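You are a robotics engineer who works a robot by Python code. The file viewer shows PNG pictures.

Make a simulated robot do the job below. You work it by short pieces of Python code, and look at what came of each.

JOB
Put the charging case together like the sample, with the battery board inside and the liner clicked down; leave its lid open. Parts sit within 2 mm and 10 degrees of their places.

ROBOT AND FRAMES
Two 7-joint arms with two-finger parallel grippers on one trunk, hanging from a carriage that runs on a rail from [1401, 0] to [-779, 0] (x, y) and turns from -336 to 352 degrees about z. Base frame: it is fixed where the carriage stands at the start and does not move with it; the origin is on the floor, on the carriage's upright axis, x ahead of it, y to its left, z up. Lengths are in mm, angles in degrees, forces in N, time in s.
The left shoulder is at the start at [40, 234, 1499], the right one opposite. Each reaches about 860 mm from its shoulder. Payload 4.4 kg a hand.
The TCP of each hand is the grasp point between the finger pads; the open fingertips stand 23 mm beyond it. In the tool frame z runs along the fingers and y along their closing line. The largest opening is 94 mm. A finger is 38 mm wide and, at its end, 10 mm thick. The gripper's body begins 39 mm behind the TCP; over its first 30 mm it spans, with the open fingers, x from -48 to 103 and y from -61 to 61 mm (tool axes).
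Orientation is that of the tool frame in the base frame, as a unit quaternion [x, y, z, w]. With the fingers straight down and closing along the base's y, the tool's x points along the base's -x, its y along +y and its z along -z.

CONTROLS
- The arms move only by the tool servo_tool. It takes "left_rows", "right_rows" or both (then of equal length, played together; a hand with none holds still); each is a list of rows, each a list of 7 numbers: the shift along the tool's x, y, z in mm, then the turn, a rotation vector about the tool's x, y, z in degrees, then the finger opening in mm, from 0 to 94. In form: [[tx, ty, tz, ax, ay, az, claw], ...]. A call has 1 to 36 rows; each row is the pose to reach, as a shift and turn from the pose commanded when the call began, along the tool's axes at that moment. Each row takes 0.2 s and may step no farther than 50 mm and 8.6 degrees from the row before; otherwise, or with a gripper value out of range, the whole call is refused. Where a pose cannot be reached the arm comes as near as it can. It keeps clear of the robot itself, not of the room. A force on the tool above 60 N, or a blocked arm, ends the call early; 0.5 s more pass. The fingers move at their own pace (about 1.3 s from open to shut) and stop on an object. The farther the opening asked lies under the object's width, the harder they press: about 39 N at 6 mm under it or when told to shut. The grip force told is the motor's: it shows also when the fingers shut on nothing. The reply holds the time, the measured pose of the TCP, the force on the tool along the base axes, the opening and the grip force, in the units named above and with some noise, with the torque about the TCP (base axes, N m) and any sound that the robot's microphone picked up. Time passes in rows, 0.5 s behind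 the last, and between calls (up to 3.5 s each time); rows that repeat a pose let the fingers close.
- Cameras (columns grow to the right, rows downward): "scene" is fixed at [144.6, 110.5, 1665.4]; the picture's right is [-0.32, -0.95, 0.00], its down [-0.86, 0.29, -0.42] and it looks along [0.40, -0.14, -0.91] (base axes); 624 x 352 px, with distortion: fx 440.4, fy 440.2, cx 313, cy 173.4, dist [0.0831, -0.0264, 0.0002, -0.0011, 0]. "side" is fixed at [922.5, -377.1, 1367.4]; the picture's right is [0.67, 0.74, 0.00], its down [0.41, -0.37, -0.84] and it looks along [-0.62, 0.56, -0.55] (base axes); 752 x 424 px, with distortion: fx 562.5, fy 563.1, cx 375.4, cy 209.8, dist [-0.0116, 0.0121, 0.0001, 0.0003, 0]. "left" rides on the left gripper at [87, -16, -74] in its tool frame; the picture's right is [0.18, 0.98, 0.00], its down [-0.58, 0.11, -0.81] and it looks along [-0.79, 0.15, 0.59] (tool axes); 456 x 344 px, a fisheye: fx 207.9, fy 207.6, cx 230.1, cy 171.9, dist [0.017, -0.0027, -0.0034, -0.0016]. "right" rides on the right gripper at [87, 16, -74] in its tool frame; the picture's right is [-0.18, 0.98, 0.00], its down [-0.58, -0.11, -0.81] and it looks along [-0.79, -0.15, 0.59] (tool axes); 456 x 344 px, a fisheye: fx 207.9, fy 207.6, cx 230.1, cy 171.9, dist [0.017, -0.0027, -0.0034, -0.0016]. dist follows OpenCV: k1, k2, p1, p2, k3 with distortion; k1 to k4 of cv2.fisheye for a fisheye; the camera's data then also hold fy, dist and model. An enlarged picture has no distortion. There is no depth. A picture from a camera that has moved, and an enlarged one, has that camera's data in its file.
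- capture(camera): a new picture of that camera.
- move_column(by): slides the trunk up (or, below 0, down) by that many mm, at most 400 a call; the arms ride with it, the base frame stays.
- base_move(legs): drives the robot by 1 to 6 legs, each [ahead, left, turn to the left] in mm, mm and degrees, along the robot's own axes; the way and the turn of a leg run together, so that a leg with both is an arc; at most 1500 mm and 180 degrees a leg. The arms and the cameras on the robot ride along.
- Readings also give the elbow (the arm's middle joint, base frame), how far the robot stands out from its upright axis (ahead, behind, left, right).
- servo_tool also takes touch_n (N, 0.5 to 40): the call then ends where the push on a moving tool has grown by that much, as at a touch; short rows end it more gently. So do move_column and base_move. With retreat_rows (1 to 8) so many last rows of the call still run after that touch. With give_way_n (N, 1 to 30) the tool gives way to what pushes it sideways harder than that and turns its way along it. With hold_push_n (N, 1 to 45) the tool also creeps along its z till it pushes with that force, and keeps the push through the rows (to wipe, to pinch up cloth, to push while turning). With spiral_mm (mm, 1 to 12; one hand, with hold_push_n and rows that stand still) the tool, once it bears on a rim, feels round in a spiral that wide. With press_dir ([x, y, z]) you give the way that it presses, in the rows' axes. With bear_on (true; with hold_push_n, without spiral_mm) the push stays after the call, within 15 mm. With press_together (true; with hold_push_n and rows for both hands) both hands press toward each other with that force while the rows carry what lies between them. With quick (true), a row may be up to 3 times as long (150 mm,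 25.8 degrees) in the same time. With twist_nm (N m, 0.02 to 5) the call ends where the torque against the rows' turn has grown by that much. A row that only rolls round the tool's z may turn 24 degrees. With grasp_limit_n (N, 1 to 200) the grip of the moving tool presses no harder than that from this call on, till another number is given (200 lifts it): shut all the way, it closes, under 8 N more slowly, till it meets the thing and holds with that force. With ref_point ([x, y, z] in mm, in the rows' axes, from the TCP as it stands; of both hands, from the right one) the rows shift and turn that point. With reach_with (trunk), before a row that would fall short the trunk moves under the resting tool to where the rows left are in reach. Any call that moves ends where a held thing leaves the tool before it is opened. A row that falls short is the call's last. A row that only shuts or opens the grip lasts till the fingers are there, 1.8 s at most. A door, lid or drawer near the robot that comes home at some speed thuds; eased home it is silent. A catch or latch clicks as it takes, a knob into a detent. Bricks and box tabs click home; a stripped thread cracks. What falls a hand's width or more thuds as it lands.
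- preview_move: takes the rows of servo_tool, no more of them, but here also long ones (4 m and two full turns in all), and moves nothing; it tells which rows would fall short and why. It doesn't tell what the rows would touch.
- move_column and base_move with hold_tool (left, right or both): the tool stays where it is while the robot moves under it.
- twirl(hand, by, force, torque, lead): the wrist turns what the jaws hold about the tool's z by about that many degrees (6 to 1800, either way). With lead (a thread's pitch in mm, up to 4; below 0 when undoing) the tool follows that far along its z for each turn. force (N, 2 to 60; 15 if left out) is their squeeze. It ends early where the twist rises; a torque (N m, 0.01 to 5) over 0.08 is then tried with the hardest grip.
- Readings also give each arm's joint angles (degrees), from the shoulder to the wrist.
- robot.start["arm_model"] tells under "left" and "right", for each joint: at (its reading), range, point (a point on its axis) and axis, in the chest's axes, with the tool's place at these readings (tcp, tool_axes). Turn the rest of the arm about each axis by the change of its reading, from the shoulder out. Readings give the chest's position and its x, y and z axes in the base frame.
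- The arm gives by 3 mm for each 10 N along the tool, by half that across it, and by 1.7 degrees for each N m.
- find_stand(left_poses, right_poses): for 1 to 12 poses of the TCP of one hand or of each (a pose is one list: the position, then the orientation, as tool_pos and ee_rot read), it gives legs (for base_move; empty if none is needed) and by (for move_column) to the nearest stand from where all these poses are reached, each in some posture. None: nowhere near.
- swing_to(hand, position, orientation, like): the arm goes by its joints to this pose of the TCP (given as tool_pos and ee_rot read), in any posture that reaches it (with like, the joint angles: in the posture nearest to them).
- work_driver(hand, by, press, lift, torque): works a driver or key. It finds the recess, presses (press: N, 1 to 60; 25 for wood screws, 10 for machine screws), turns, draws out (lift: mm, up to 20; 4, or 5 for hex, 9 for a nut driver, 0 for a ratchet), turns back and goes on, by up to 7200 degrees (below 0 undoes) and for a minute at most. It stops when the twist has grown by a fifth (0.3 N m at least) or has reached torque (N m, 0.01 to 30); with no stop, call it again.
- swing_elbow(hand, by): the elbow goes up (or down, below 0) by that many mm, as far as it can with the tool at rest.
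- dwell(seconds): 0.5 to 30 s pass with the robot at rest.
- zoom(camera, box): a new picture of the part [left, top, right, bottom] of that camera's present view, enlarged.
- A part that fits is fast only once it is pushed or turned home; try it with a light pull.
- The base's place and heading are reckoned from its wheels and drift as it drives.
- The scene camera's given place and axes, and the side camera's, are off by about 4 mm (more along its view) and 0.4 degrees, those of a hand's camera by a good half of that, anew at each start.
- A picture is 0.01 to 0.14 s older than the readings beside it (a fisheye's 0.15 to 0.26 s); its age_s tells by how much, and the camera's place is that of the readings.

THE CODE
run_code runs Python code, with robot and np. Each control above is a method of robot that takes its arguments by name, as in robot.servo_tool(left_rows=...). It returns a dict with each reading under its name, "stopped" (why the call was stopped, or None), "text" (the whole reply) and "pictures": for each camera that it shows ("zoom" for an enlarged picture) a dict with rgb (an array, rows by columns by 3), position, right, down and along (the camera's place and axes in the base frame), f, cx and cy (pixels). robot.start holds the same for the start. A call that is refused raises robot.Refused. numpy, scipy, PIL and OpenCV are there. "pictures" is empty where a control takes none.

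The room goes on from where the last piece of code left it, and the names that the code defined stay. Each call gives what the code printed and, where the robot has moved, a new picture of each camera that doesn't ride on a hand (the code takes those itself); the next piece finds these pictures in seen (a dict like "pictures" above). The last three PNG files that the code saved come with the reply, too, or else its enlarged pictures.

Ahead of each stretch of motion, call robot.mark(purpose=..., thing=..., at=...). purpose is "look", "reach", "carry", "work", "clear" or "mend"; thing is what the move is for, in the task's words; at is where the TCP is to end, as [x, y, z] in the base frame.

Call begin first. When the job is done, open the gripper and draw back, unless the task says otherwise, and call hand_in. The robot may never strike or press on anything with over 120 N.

Request:
begin()

```text
The code runs in /workdir/runs/start0.
t: 0.0
left_tool_pos: [467.1, 248.0, 1118.9]
left_ee_rot: [-0.001, 1.0, 0.0, 0.0]
left_ft_force: [-0.1, -0.4, 0.0]
left_torque: [0.0, -0.02, -0.01]
left_width: 94.0
left_grasp_force: 0.1
left_joint angles: [17.8, 19.0, -15.8, 104.2, 24.9, -115.0, 21.4]
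left_elbow: [176.6, 346.8, 1169.3]
right_tool_pos: [588.6, -196.0, 1095.2]
right_ee_rot: [0.0, 1.0, 0.001, 0.001]
right_ft_force: [-0.3, -0.3, 0.4]
right_torque: [0.01, 0.03, 0.02]
right_width: 93.8
right_grasp_force: 0.0
right_joint angles: [43.3, 21.5, -45.7, 73.1, 42.7, -94.5, 32.2]
right_elbow: [299.3, -353.5, 1254.9]
trunk travel left (down, up): [-636.0, 134.0]
robot x, y, heading: [-0.0, 1.8, -0.1]
stands out: [641.0, 94.0, 420.0, 435.0]
chest position: [0.3, -0.4, 1499.5]
chest axes: [[1.0, 0.0, 0.0], [0.0, 1.0, 0.0], [0.0, 0.0, 1.0]]
at 0 s; pictures: scene, side
```

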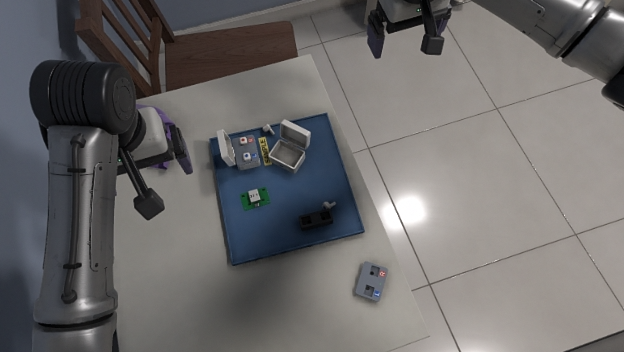

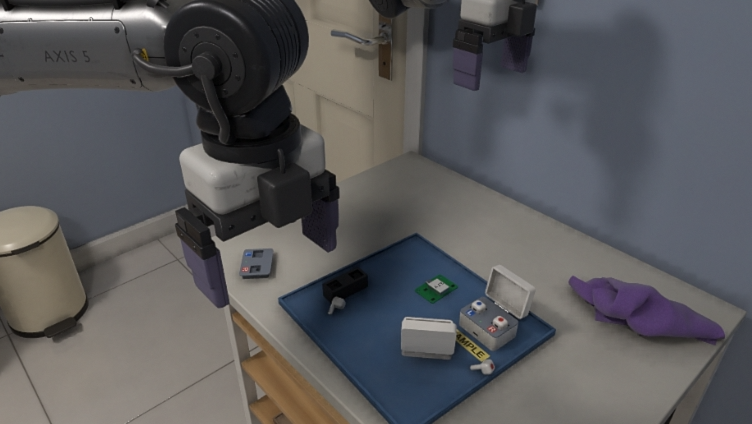

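```python
from PIL import Image
import cv2
print(robot.start.keys())
print(robot.start['arm_model'])
def save(p,name):
    Image.fromarray(np.asarray(p['rgb']).astype('uint8')).save(name)
z=robot.zoom(camera='scene',box=[200,100,340,240]); print(z['text']); p=z['pictures']['zoom']; print({k:v for k,v in p.items() if k!='rgb'},p['rgb'].shape); save(p,'a.png')
z=robot.zoom(camera='side',box=[390,250,550,390]); save(z['pictures']['zoom'],'b.png')
z=robot.zoom(camera='side',box=[220,230,380,330]); save(z['pictures']['zoom'],'c.png')
```

```text
dict_keys(['stopped', 'text', 't', 'left_tool_pos', 'left_ee_rot', 'left_ft_force', 'left_torque', 'left_width', 'left_grasp_force', 'left_joint angles', 'left_elbow', 'right_tool_pos', 'right_ee_rot', 'right_ft_force', 'right_torque', 'right_width', 'right_grasp_force', 'right_joint angles', 'right_elbow', 'trunk travel left (down, up)', 'robot x, y, heading', 'stands out', 'chest position', 'chest axes', 'pictures', 'arm_model'])
{'left': {'at': [17.75, 18.95, -15.85, 104.19, 24.86, -115.04, 21.36], 'range': [[-66.0, 170.0], [-23.0, 147.0], [-147.0, 147.0], [2.0, 144.0], [-164.0, 164.0], [-115.0, 115.0], [-172.0, 172.0]], 'point': [[40.0, 161.4, 0.0], [40.0, 234.4, 0.0], [72.4, 270.8, -101.2], [177.5, 347.9, -330.8], [281.3, 321.4, -312.4], [468.1, 248.3, -218.7], [468.1, 248.3, -273.7]], 'axis': [[0.0, -1.0, 0.0], [0.9524, 0.0, 0.3049], [-0.2883, -0.3247, 0.9008], [-0.1649, -0.9098, -0.3808], [-0.8437, 0.33, -0.4233], [-0.3643, -0.9313, 0.0], [0.0, 0.0, 1.0]], 'slides': [False, False, False, False, False, False, False], 'tcp': [468.1, 248.3, -380.7], 'tool_axes': [[-1.0, 0.0001, 0.0], [0.0001, 1.0, 0.0], [0.0, 0.0, -1.0]]}, 'right': {'at': [43.28, 21.48, -45.73, 73.06, 42.74, -94.47, 32.16], 'range': [[-66.0, 170.0], [-23.0, 147.0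], [-147.0, 147.0], [2.0, 144.0], [-164.0, 164.0], [-115.0, 115.0], [-172.0, 172.0]], 'point': [[40.0, -161.4, 0.0], [40.0, -234.3, 0.0], [111.7, -275.5, -76.1], [300.4, -350.6, -244.7], [401.2, -312.4, -259.4], [588.0, -194.9, -242.2], [588.0, -194.9, -297.2]], 'axis': [[0.0, -1.0, 0.0], [-0.728, 0.0, -0.6856], [0.638, -0.3661, -0.6774], [0.346, -0.6496, 0.677], [0.8439, 0.5308, 0.0779], [0.5324, -0.8465, 0.0005], [0.0003, -0.0004, -1.0]], 'slides': [False, False, False, False, False, False, False], 'tcp': [588.0, -194.9, -404.2], 'tool_axes': [[-1.0, -0.0002, -0.0003], [-0.0002, 1.0, -0.0004], [0.0003, -0.0004, -1.0]]}}
2.51 times; it has an f, cx and cy of its own
{'position': array([ 144.6,  110.5, 1665.4]), 'right': array([-0.3234, -0.9463,  0.    ]), 'down': array([-0.8572,  0.293 , -0.4235]), 'along': array([ 0.4008, -0.137 , -0.9059]), 'f': 1103.4, 'cx': 418.8, 'cy': 183.4, 'age_s': 0.025} (350, 624, 3)
at 0 s; pictures: a.png, b.png, c.png
```

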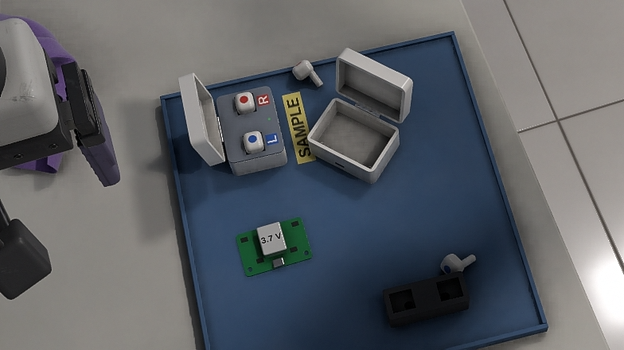

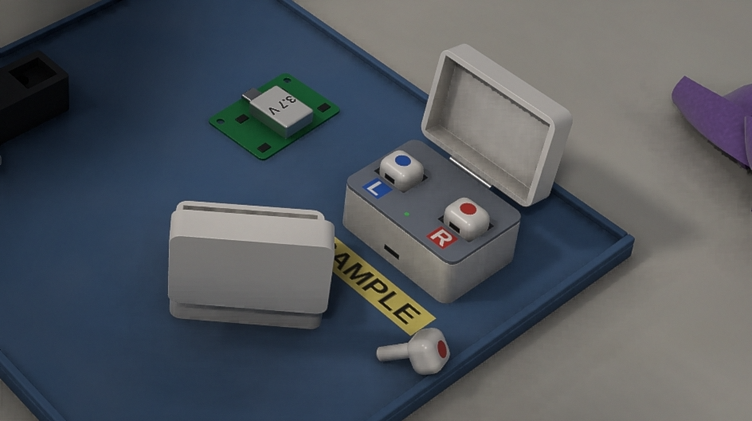

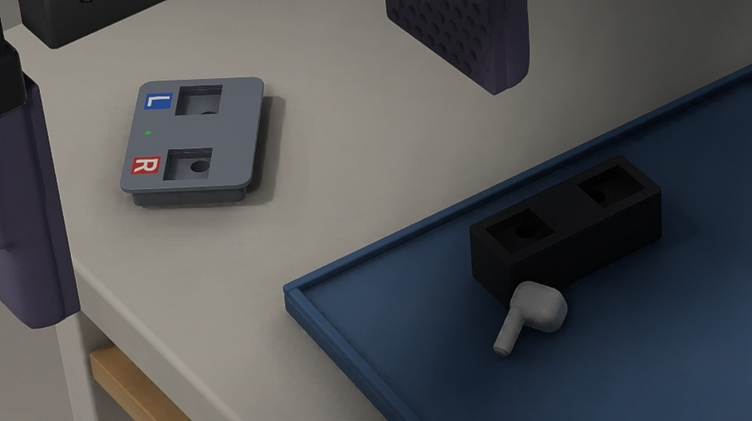

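```python
Z={}
def zm(cam,cx,cy,name,k=6,fn=None):
    W,H={'scene':(624,352),'side':(752,424),'left':(456,344),'right':(456,344)}[cam]
    w,h=W/k,H/k
    z=robot.zoom(camera=cam,box=[cx-w/2,cy-h/2,cx+w/2,cy+h/2]); p=z['pictures']['zoom']; Z[name]=p
    im=Image.fromarray(p['rgb'].astype('uint8')); 
    im=im.resize((im.width*2,im.height*2),Image.BICUBIC); im.save((fn or name)+'.png')
    return p
zm('scene',270,146,'sc_case'); zm('scene',258,197,'sc_board'); zm('scene',320,213,'sc_hold')
for n in Z: print(n,{k:v for k,v in Z[n].items() if k!='rgb'},Z[n]['rgb'].shape)
```

```text
sc_case {'position': array([ 144.6,  110.5, 1665.4]), 'right': array([-0.3234, -0.9463,  0.    ]), 'down': array([-0.8572,  0.293 , -0.4235]), 'along': array([ 0.4008, -0.137 , -0.9059]), 'f': 2631.1, 'cx': 567.5, 'cy': 338.6, 'age_s': 0.025} (350, 624, 3)
sc_board {'position': array([ 144.6,  110.5, 1665.4]), 'right': array([-0.3234, -0.9463,  0.    ]), 'down': array([-0.8572,  0.293 , -0.4235]), 'along': array([ 0.4008, -0.137 , -0.9059]), 'f': 2631.1, 'cx': 638.8, 'cy': 34.0, 'age_s': 0.025} (350, 624, 3)
sc_hold {'position': array([ 144.6,  110.5, 1665.4]), 'right': array([-0.3234, -0.9463,  0.    ]), 'down': array([-0.8572,  0.293 , -0.4235]), 'along': array([ 0.4008, -0.137 , -0.9059]), 'f': 2638.4, 'cx': 270.0, 'cy': -61.9, 'age_s': 0.025} (350, 624, 3)
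at 0 s; pictures: sc_case.png, sc_board.png, sc_hold.png
```

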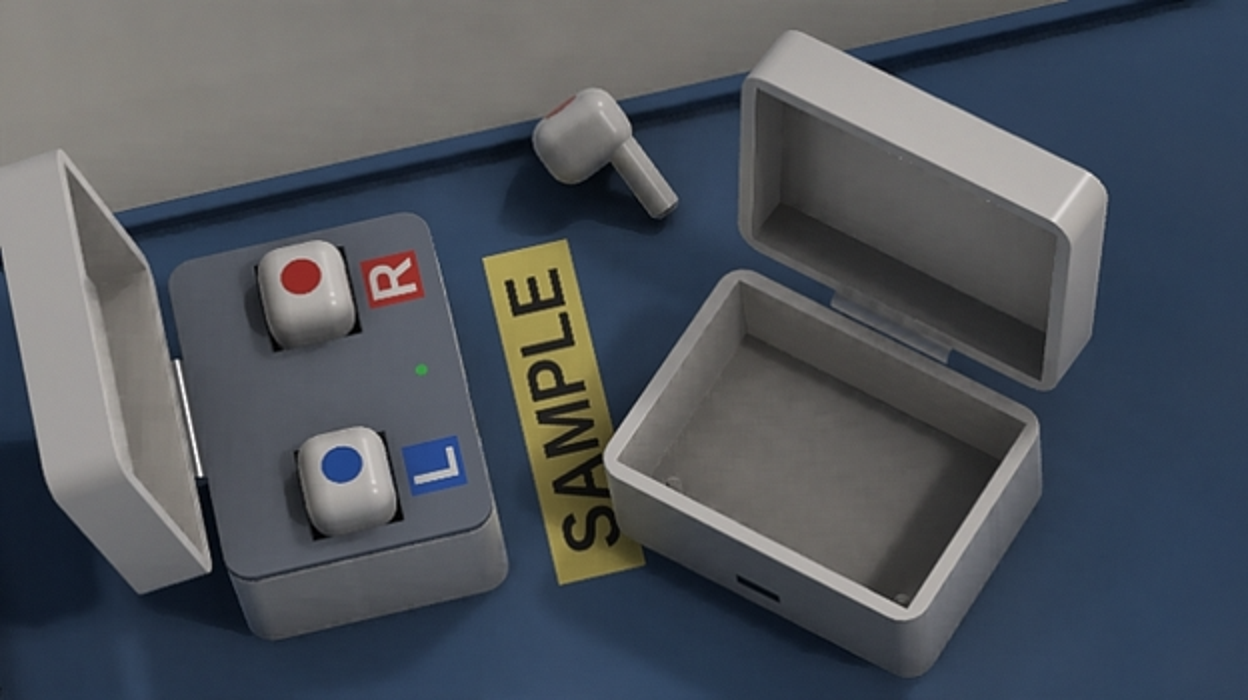

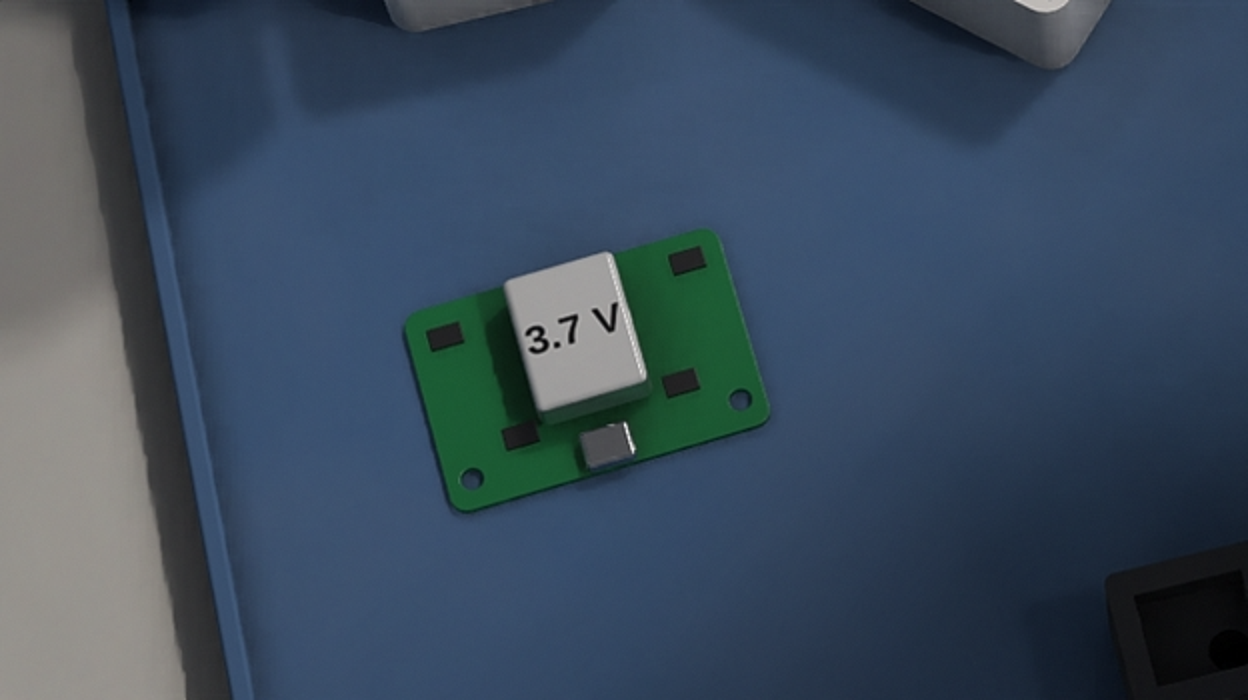

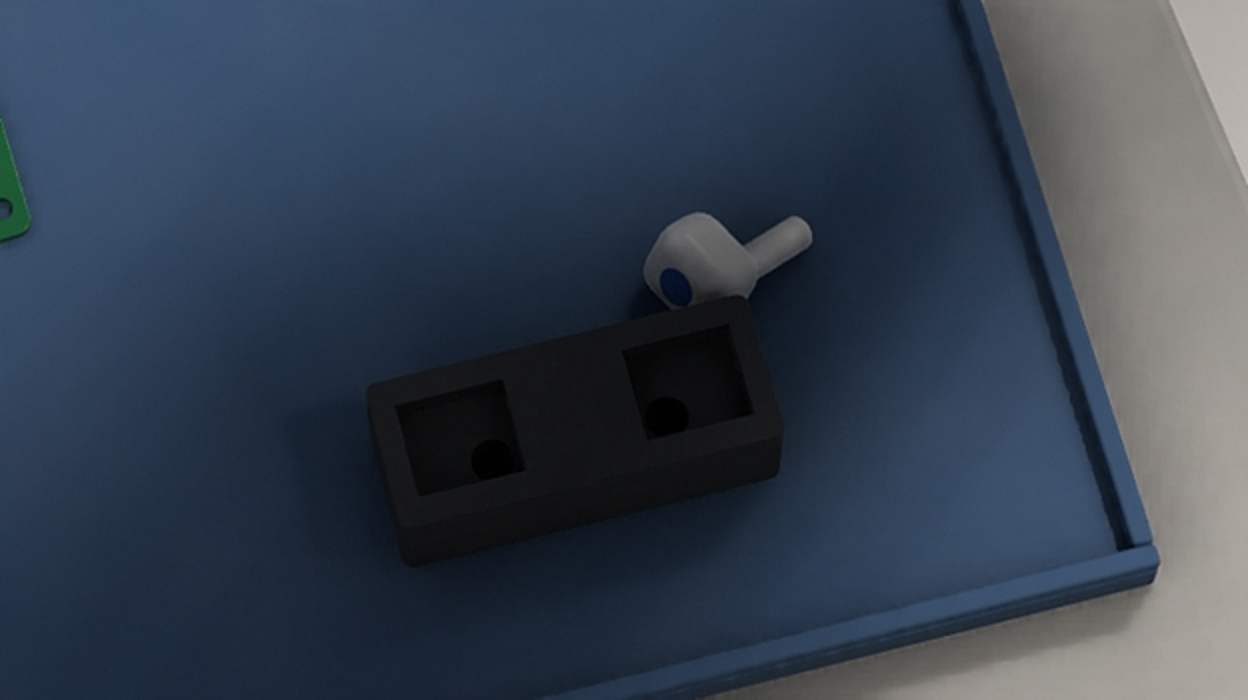

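```python
zm('scene',371,282,'sc_liner'); zm('side',490,312,'sd_sample'); zm('side',450,350,'sd_case')
for n in Z: print(n,{k:v for k,v in Z[n].items() if k!='rgb'},Z[n]['rgb'].shape)
```

```text
sc_case {'position': array([ 144.6,  110.5, 1665.4]), 'right': array([-0.3234, -0.9463,  0.    ]), 'down': array([-0.8572,  0.293 , -0.4235]), 'along': array([ 0.4008, -0.137 , -0.9059]), 'f': 2631.1, 'cx': 567.5, 'cy': 338.6, 'age_s': 0.025} (350, 624, 3)
sc_board {'position': array([ 144.6,  110.5, 1665.4]), 'right': array([-0.3234, -0.9463,  0.    ]), 'down': array([-0.8572,  0.293 , -0.4235]), 'along': array([ 0.4008, -0.137 , -0.9059]), 'f': 2631.1, 'cx': 638.8, 'cy': 34.0, 'age_s': 0.025} (350, 624, 3)
sc_hold {'position': array([ 144.6,  110.5, 1665.4]), 'right': array([-0.3234, -0.9463,  0.    ]), 'down': array([-0.8572,  0.293 , -0.4235]), 'along': array([ 0.4008, -0.137 , -0.9059]), 'f': 2638.4, 'cx': 270.0, 'cy': -61.9, 'age_s': 0.025} (350, 624, 3)
sc_liner {'position': array([ 144.6,  110.5, 1665.4]), 'right': array([-0.3234, -0.9463,  0.    ]), 'down': array([-0.8572,  0.293 , -0.4235]), 'along': array([ 0.4008, -0.137 , -0.9059]), 'f': 2653.0, 'cx': -35.4, 'cy': -474.5, 'age_s': 0.025} (350, 624, 3)
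sd_sample {'position': array([ 922.5, -377.1, 1367.4]), 'right': array([0.6684, 0.7438, 0.    ]), 'down': array([ 0.4062, -0.3651, -0.8377]), 'along': array([-0.623 ,  0.5599, -0.5462]), 'f': 3346.6, 'cx': -306.4, 'cy': -397.7, 'age_s': 0.051} (421, 752, 3)
sd_case {'position': array([ 922.5, -377.1, 1367.4]), 'right': array([0.6684, 0.7438, 0.    ]), 'down': array([ 0.4062, -0.3651, -0.8377]), 'along': array([-0.623 ,  0.5599, -0.5462]), 'f': 3346.6, 'cx': -68.5, 'cy': -623.7, 'age_s': 0.051} (421, 752, 3)
at 0 s; pictures: sc_liner.png, sd_sample.png, sd_case.png
```

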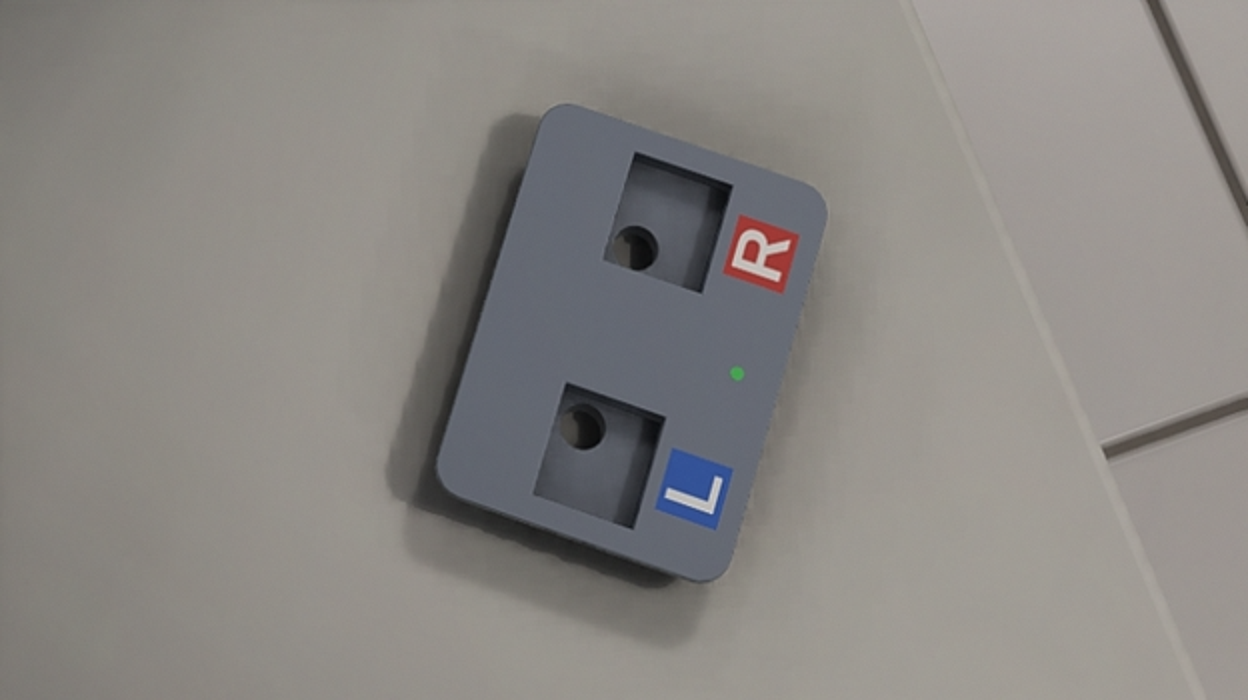

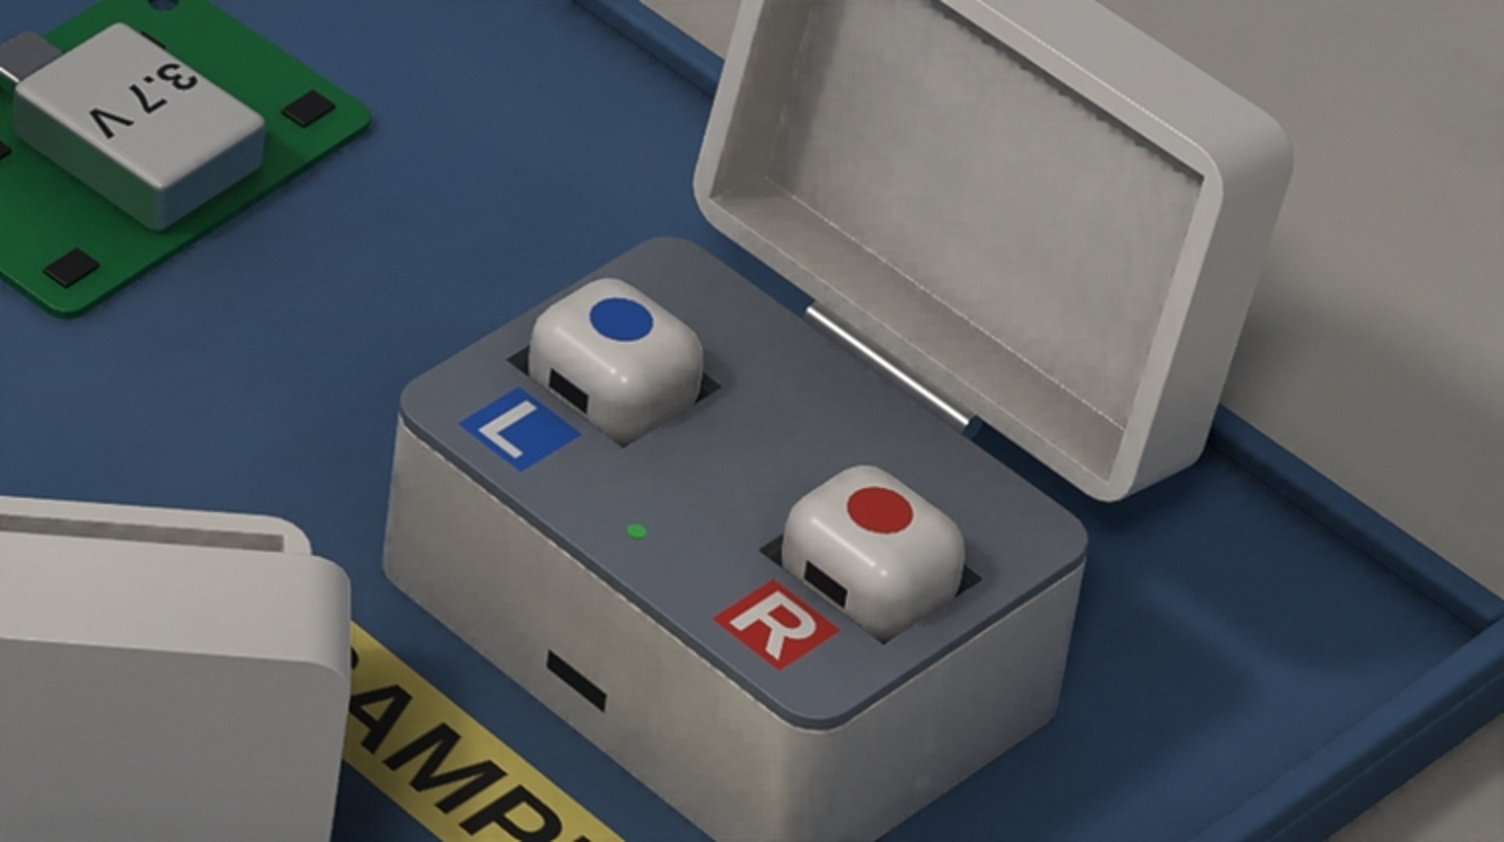

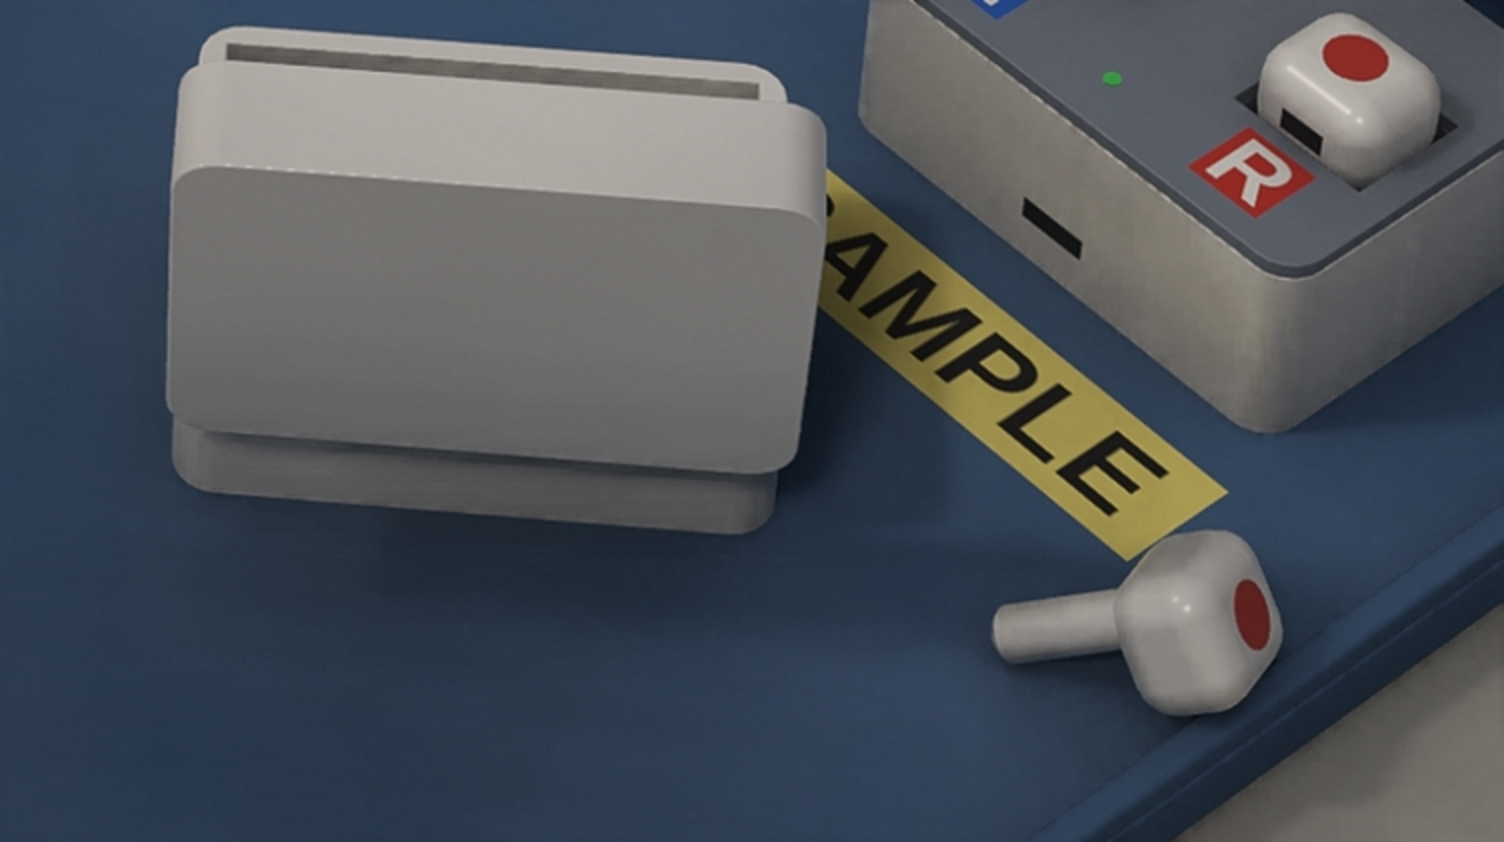

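```python
zm('side',258,263,'sd_liner'); zm('side',436,288,'sd_board'); zm('side',344,292,'sd_hold')
```

```text
at 0 s; pictures: sd_liner.png, sd_board.png, sd_hold.png
```

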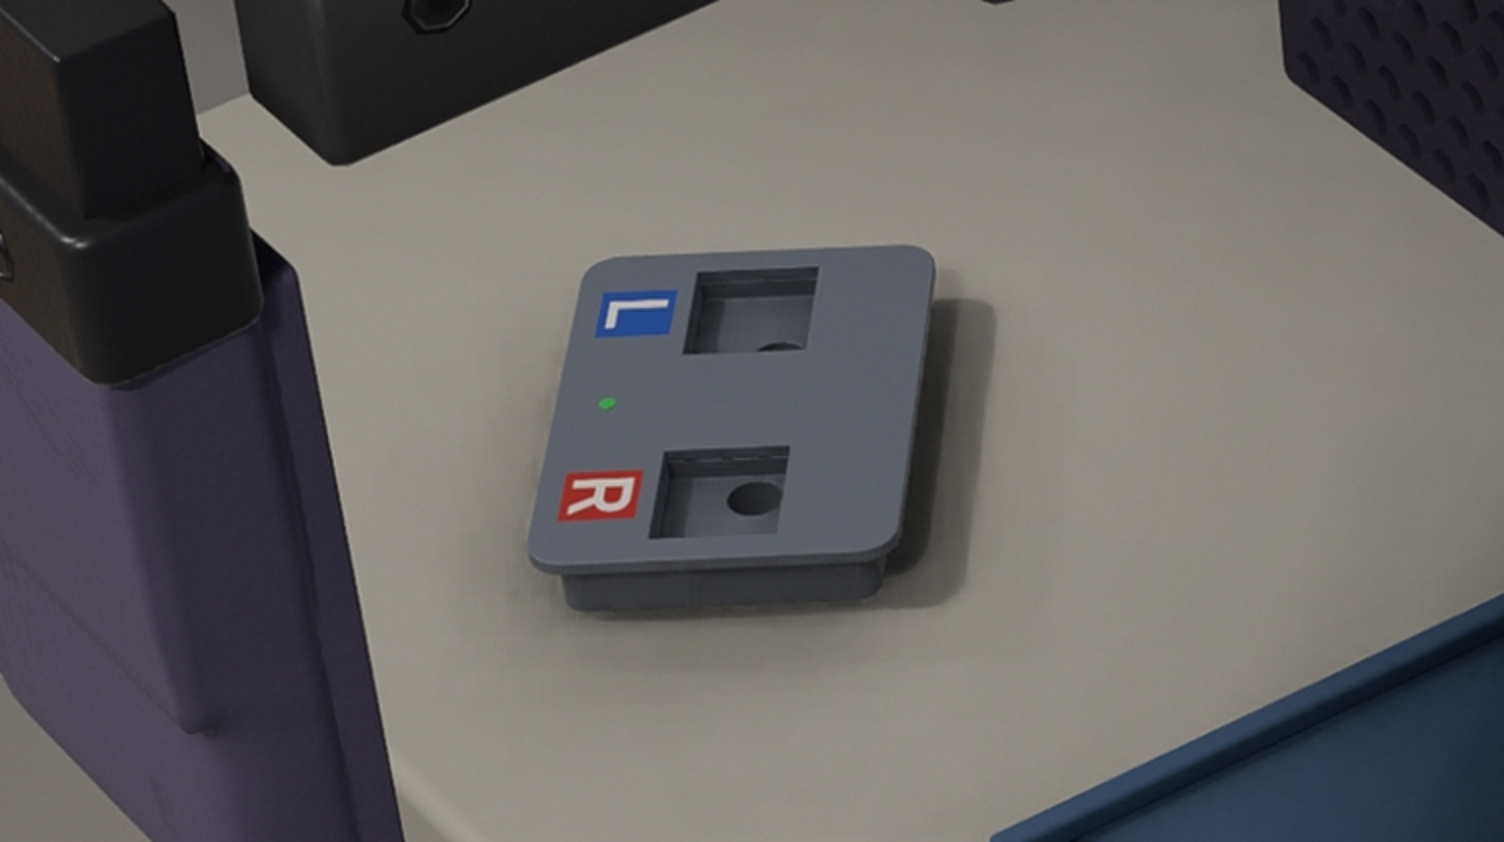

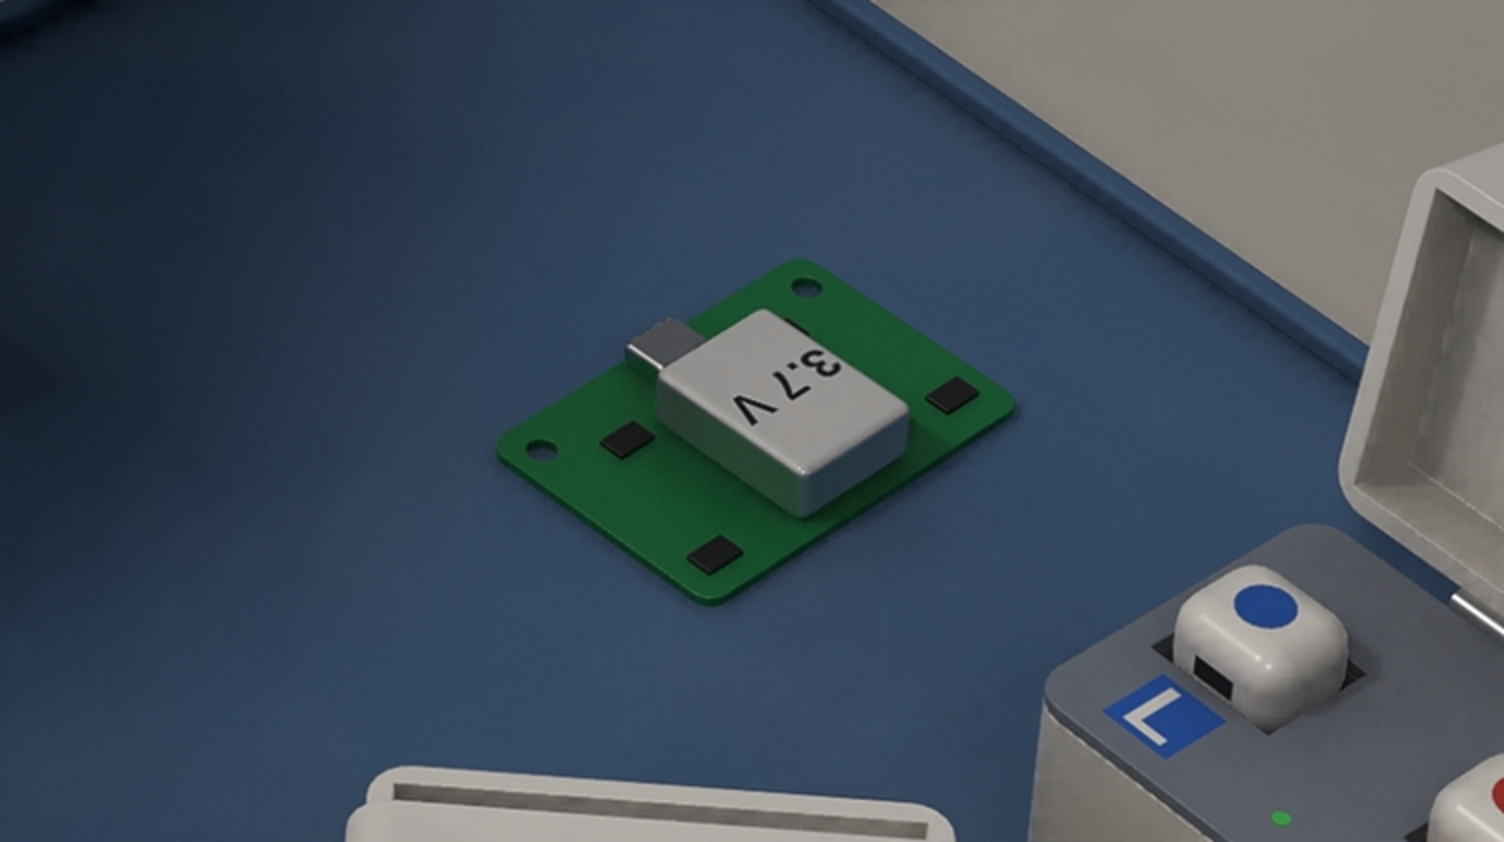

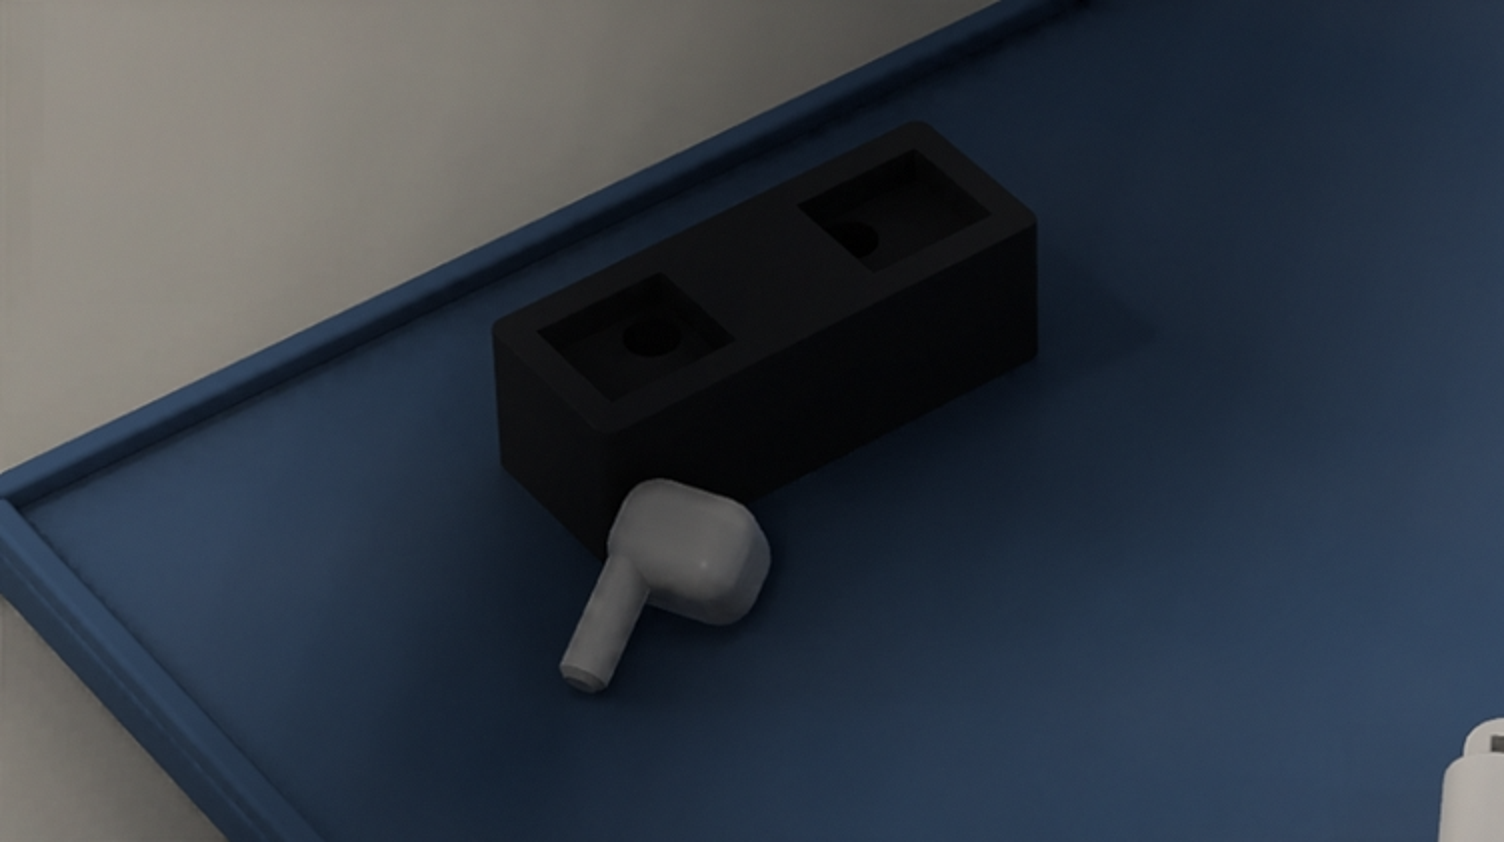

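```python
for c in ['left','right']:
    r=robot.capture(camera=c); p=r['pictures'][c]; Z['cap0_'+c]=p
    print({k:v for k,v in p.items() if k!='rgb'})
    im=Image.fromarray(p['rgb'].astype('uint8')); im.resize((im.width*2,im.height*2),Image.BICUBIC).save(c+'.png')
```

```text
{'position': array([ 381.5,  230.6, 1192. ]), 'right': array([-1.845e-01,  9.828e-01, -3.000e-04]), 'down': array([0.5808, 0.1093, 0.8067]), 'along': array([ 0.7929,  0.1487, -0.591 ]), 'f': 207.9, 'cx': 230.1, 'cy': 171.9, 'fy': 207.6, 'dist': array([ 0.017 , -0.0027, -0.0034, -0.0016]), 'model': 'fisheye', 'age_s': 0.181}
{'position': array([ 501.7, -176.7, 1168.6]), 'right': array([ 1.834e-01,  9.830e-01, -4.000e-04]), 'down': array([ 0.5817, -0.1082,  0.8062]), 'along': array([ 0.7925, -0.1482, -0.5916]), 'f': 207.9, 'cx': 230.1, 'cy': 171.9, 'fy': 207.6, 'dist': array([ 0.017 , -0.0027, -0.0034, -0.0016]), 'model': 'fisheye', 'age_s': 0.199}
at 0 s; pictures: left.png, right.png
```

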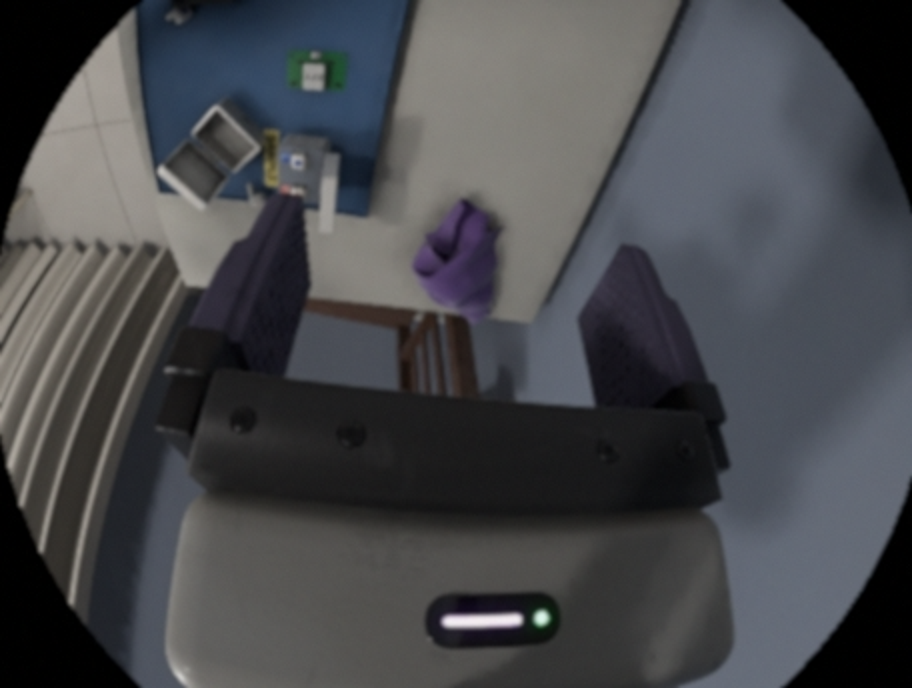

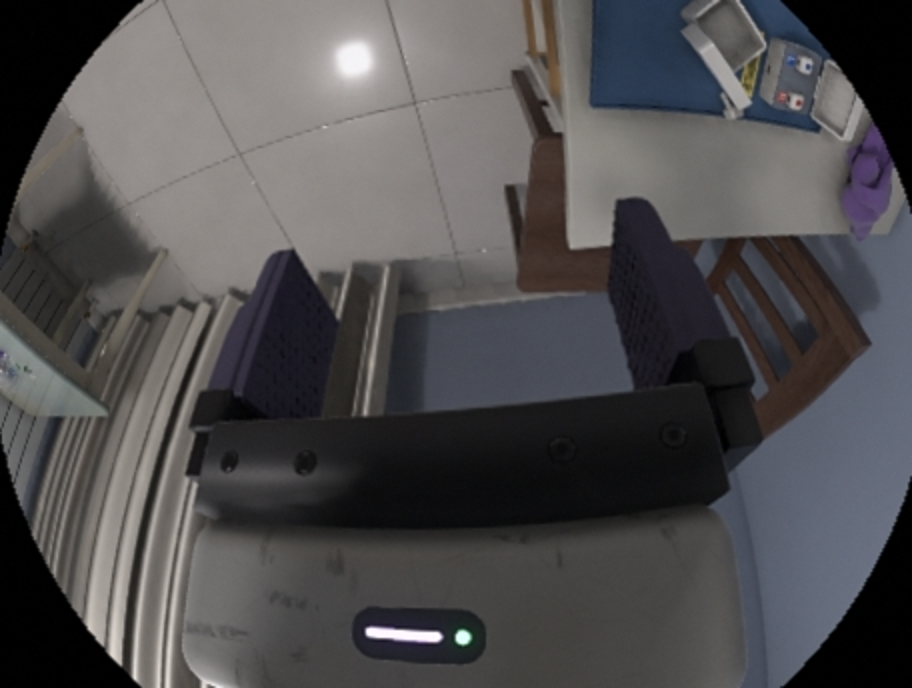

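```python
np.set_printoptions(precision=2,suppress=True,linewidth=160)
def ray(p,U,V,s=2):
    if isinstance(p,str): p=Z[p]
    u=(U+.5)/s-.5; v=(V+.5)/s-.5
    d=p['along']+p['right']*(u-p['cx'])/p['f']+p['down']*(v-p['cy'])/p['f']
    return np.array(p['position'],float),d/np.linalg.norm(d)
def tri(*rs):
    A=np.zeros((3,3));b=np.zeros(3)
    for o,d in rs:
        M=np.eye(3)-np.outer(d,d);A+=M;b+=M@o
    x=np.linalg.solve(A,b)
    return x,[round(float(np.linalg.norm(np.cross(x-o,d))),2) for o,d in rs]
def onz(r,z):
    o,d=r; return o+d*(z-o[2])/d[2]
def proj(p,X,s=2):
    if isinstance(p,str): p=Z[p]
    d=np.asarray(X,float)-p['position']
    w=d@p['along']; u=d@p['right']/w*p['f']+p['cx']; v=d@p['down']/w*p['f']+p['cy']
    return np.stack([(u+.5)*s-.5,(v+.5)*s-.5],-1)
M={
'led_s':[('sc_case',421,370),('sd_sample',636,531)],
'blue_s':[('sc_case',341.5,464),('sd_sample',621,319)],
'red_s':[('sc_case',300.5,276),('sd_sample',880,510)],
'lab1':[('sc_case',483,258),('sd_case',1228,492)],
'lab2':[('sc_case',567,239),('sd_case',1127,561)],
'holeA':[('sc_board',471,478),('sd_board',806,287)],
'holeB':[('sc_board',740,399),('sd_board',541,449)],
'chip1':[('sc_board',445,335),('sd_board',952,393)],
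'chip2':[('sc_board',687,259),('sd_board',714,552)],
'chip3':[('sc_board',681,381),('sd_board',627,438)],
'led_l':[('sc_liner',737,373),('sd_liner',607,403)],
'lR1':[('sc_liner',635,152),('sd_liner',778,532)],
'lR2':[('sc_liner',733,185),('sd_liner',649,538)],
'lR3':[('sc_liner',702,293),('sd_liner',665,451)],
'lR4':[('sc_liner',603,260),('sd_liner',790,446)],
'lL1':[('sc_liner',567,382),('sd_liner',806,349)],
'lL2':[('sc_liner',666,417),('sd_liner',683,354)],
'lL3':[('sc_liner',633,529),('sd_liner',697,272)],
'lL4':[('sc_liner',533,494),('sd_liner',819,267)],
'h1':[('sc_hold',395,405),('sd_hold',992,212)],
'h2':[('sc_hold',503,380),('sd_hold',873,272)],
'h3':[('sc_hold',525,470),('sd_hold',798,205)],
'h4':[('sc_hold',419,495),('sd_hold',916,149)],
'h5':[('sc_hold',623,351),('sd_hold',734,341)],
'h6':[('sc_hold',730,324),('sd_hold',611,402)],
'h7':[('sc_hold',754,413),('sd_hold',537,331)],
'h8':[('sc_hold',647,439),('sd_hold',663,272)],
'reddot':[('sc_case',560,108),('sd_case',1252,614)],
}
for k,v in M.items(): print(k,*tri(*[ray(*a) for a in v]))
zm('left',130,75,'l0_case',k=4); zm('right',378,40,'r0_case',k=5)
```

```text
led_s [610.82  87.53 837.3 ] [1.54, 1.54]
blue_s [592.75 105.93 845.24] [1.44, 1.44]
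red_s [631.52 102.9  845.47] [1.44, 1.44]
lab1 [644.43  69.69 811.79] [1.79, 1.79]
lab2 [643.28  53.82 811.84] [1.85, 1.85]
holeA [494.32 139.7  812.03] [1.39, 1.39]
holeB [493.42  91.79 812.15] [1.62, 1.62]
chip1 [521.24 137.07 812.98] [1.5, 1.5]
chip2 [521.44  93.16 813.08] [1.63, 1.63]
chip3 [499.7  100.58 812.87] [1.64, 1.64]
led_l [262.18 -62.95 812.36] [2.26, 2.26]
lR1 [300.36 -60.75 812.38] [2.47, 2.47]
lR2 [290.22 -73.74 812.36] [2.4, 2.4]
lR3 [275.79 -62.51 812.09] [2.34, 2.34]
lR4 [285.82 -49.58 811.95] [2.28, 2.28]
lL1 [269.69 -36.88 812.15] [2.3, 2.3]
lL2 [259.5  -49.7  812.11] [2.28, 2.28]
lL3 [245.03 -38.41 812.  ] [2.09, 2.09]
lL4 [255.18 -25.48 811.98] [2.17, 2.17]
h1 [430.3   40.29 832.15] [1.82, 1.82]
h2 [428.83  21.98 831.87] [1.99, 1.99]
h3 [412.69  23.49 831.75] [1.89, 1.89]
h4 [414.25  41.47 831.83] [1.89, 1.89]
h5 [427.21   1.3  831.68] [1.96, 1.96]
h6 [426.   -17.02 831.87] [2.21, 2.21]
h7 [409.82 -15.57 831.86] [2.11, 2.11]
h8 [411.35   2.78 831.75] [2.12, 2.12]
reddot [663.02  47.99 824.69] [1.73, 1.73]
at 0 s; pictures: l0_case.png, r0_case.png
```

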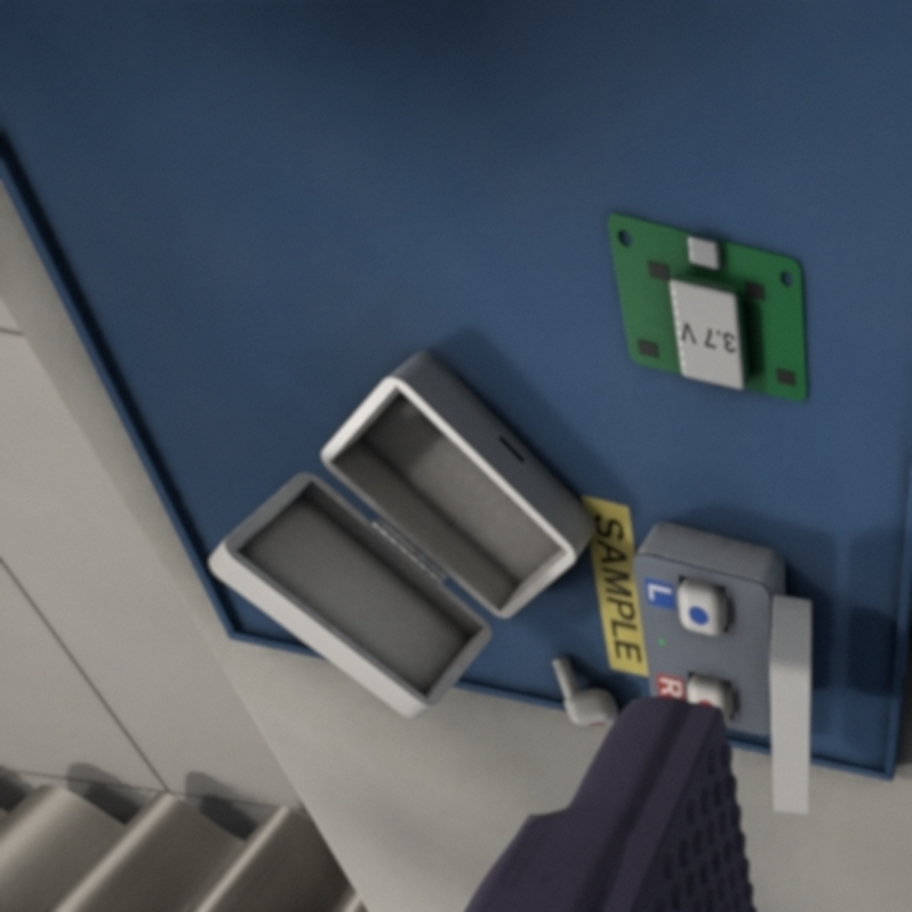

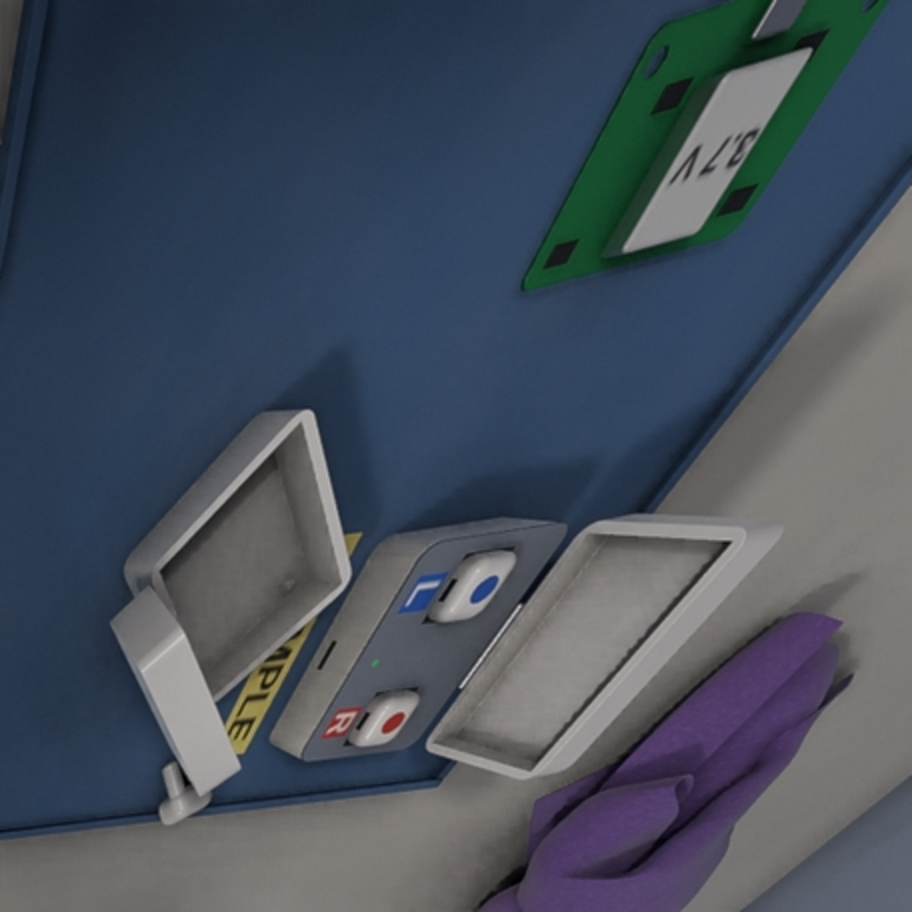

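```python
zm('side',260,215,'sd_rg',k=2.2); zm('scene',408,32,'sc_rg',k=5); zm('side',495,45,'sd_lg',k=4.5)
for n in ['l0_case','r0_case']: print(n,{k:v for k,v in Z[n].items() if k!='rgb'},Z[n]['rgb'].shape)
```

```text
Traceback (most recent call last):
  File "code7", line 1, in <module>
    zm('side',260,215,'sd_rg',k=2.2); zm('scene',408,32,'sc_rg',k=5); zm('side',495,45,'sd_lg',k=4.5)
                                      ~~^^^^^^^^^^^^^^^^^^^^^^^^^^^^
  File "code2", line 5, in zm
    z=robot.zoom(camera=cam,box=[cx-w/2,cy-h/2,cx+w/2,cy+h/2]); p=z['pictures']['zoom']; Z[name]=p
Refused: -3.200000000000003 is not a number from 0 to 352
at 0 s; pictures: sd_rg.png
```

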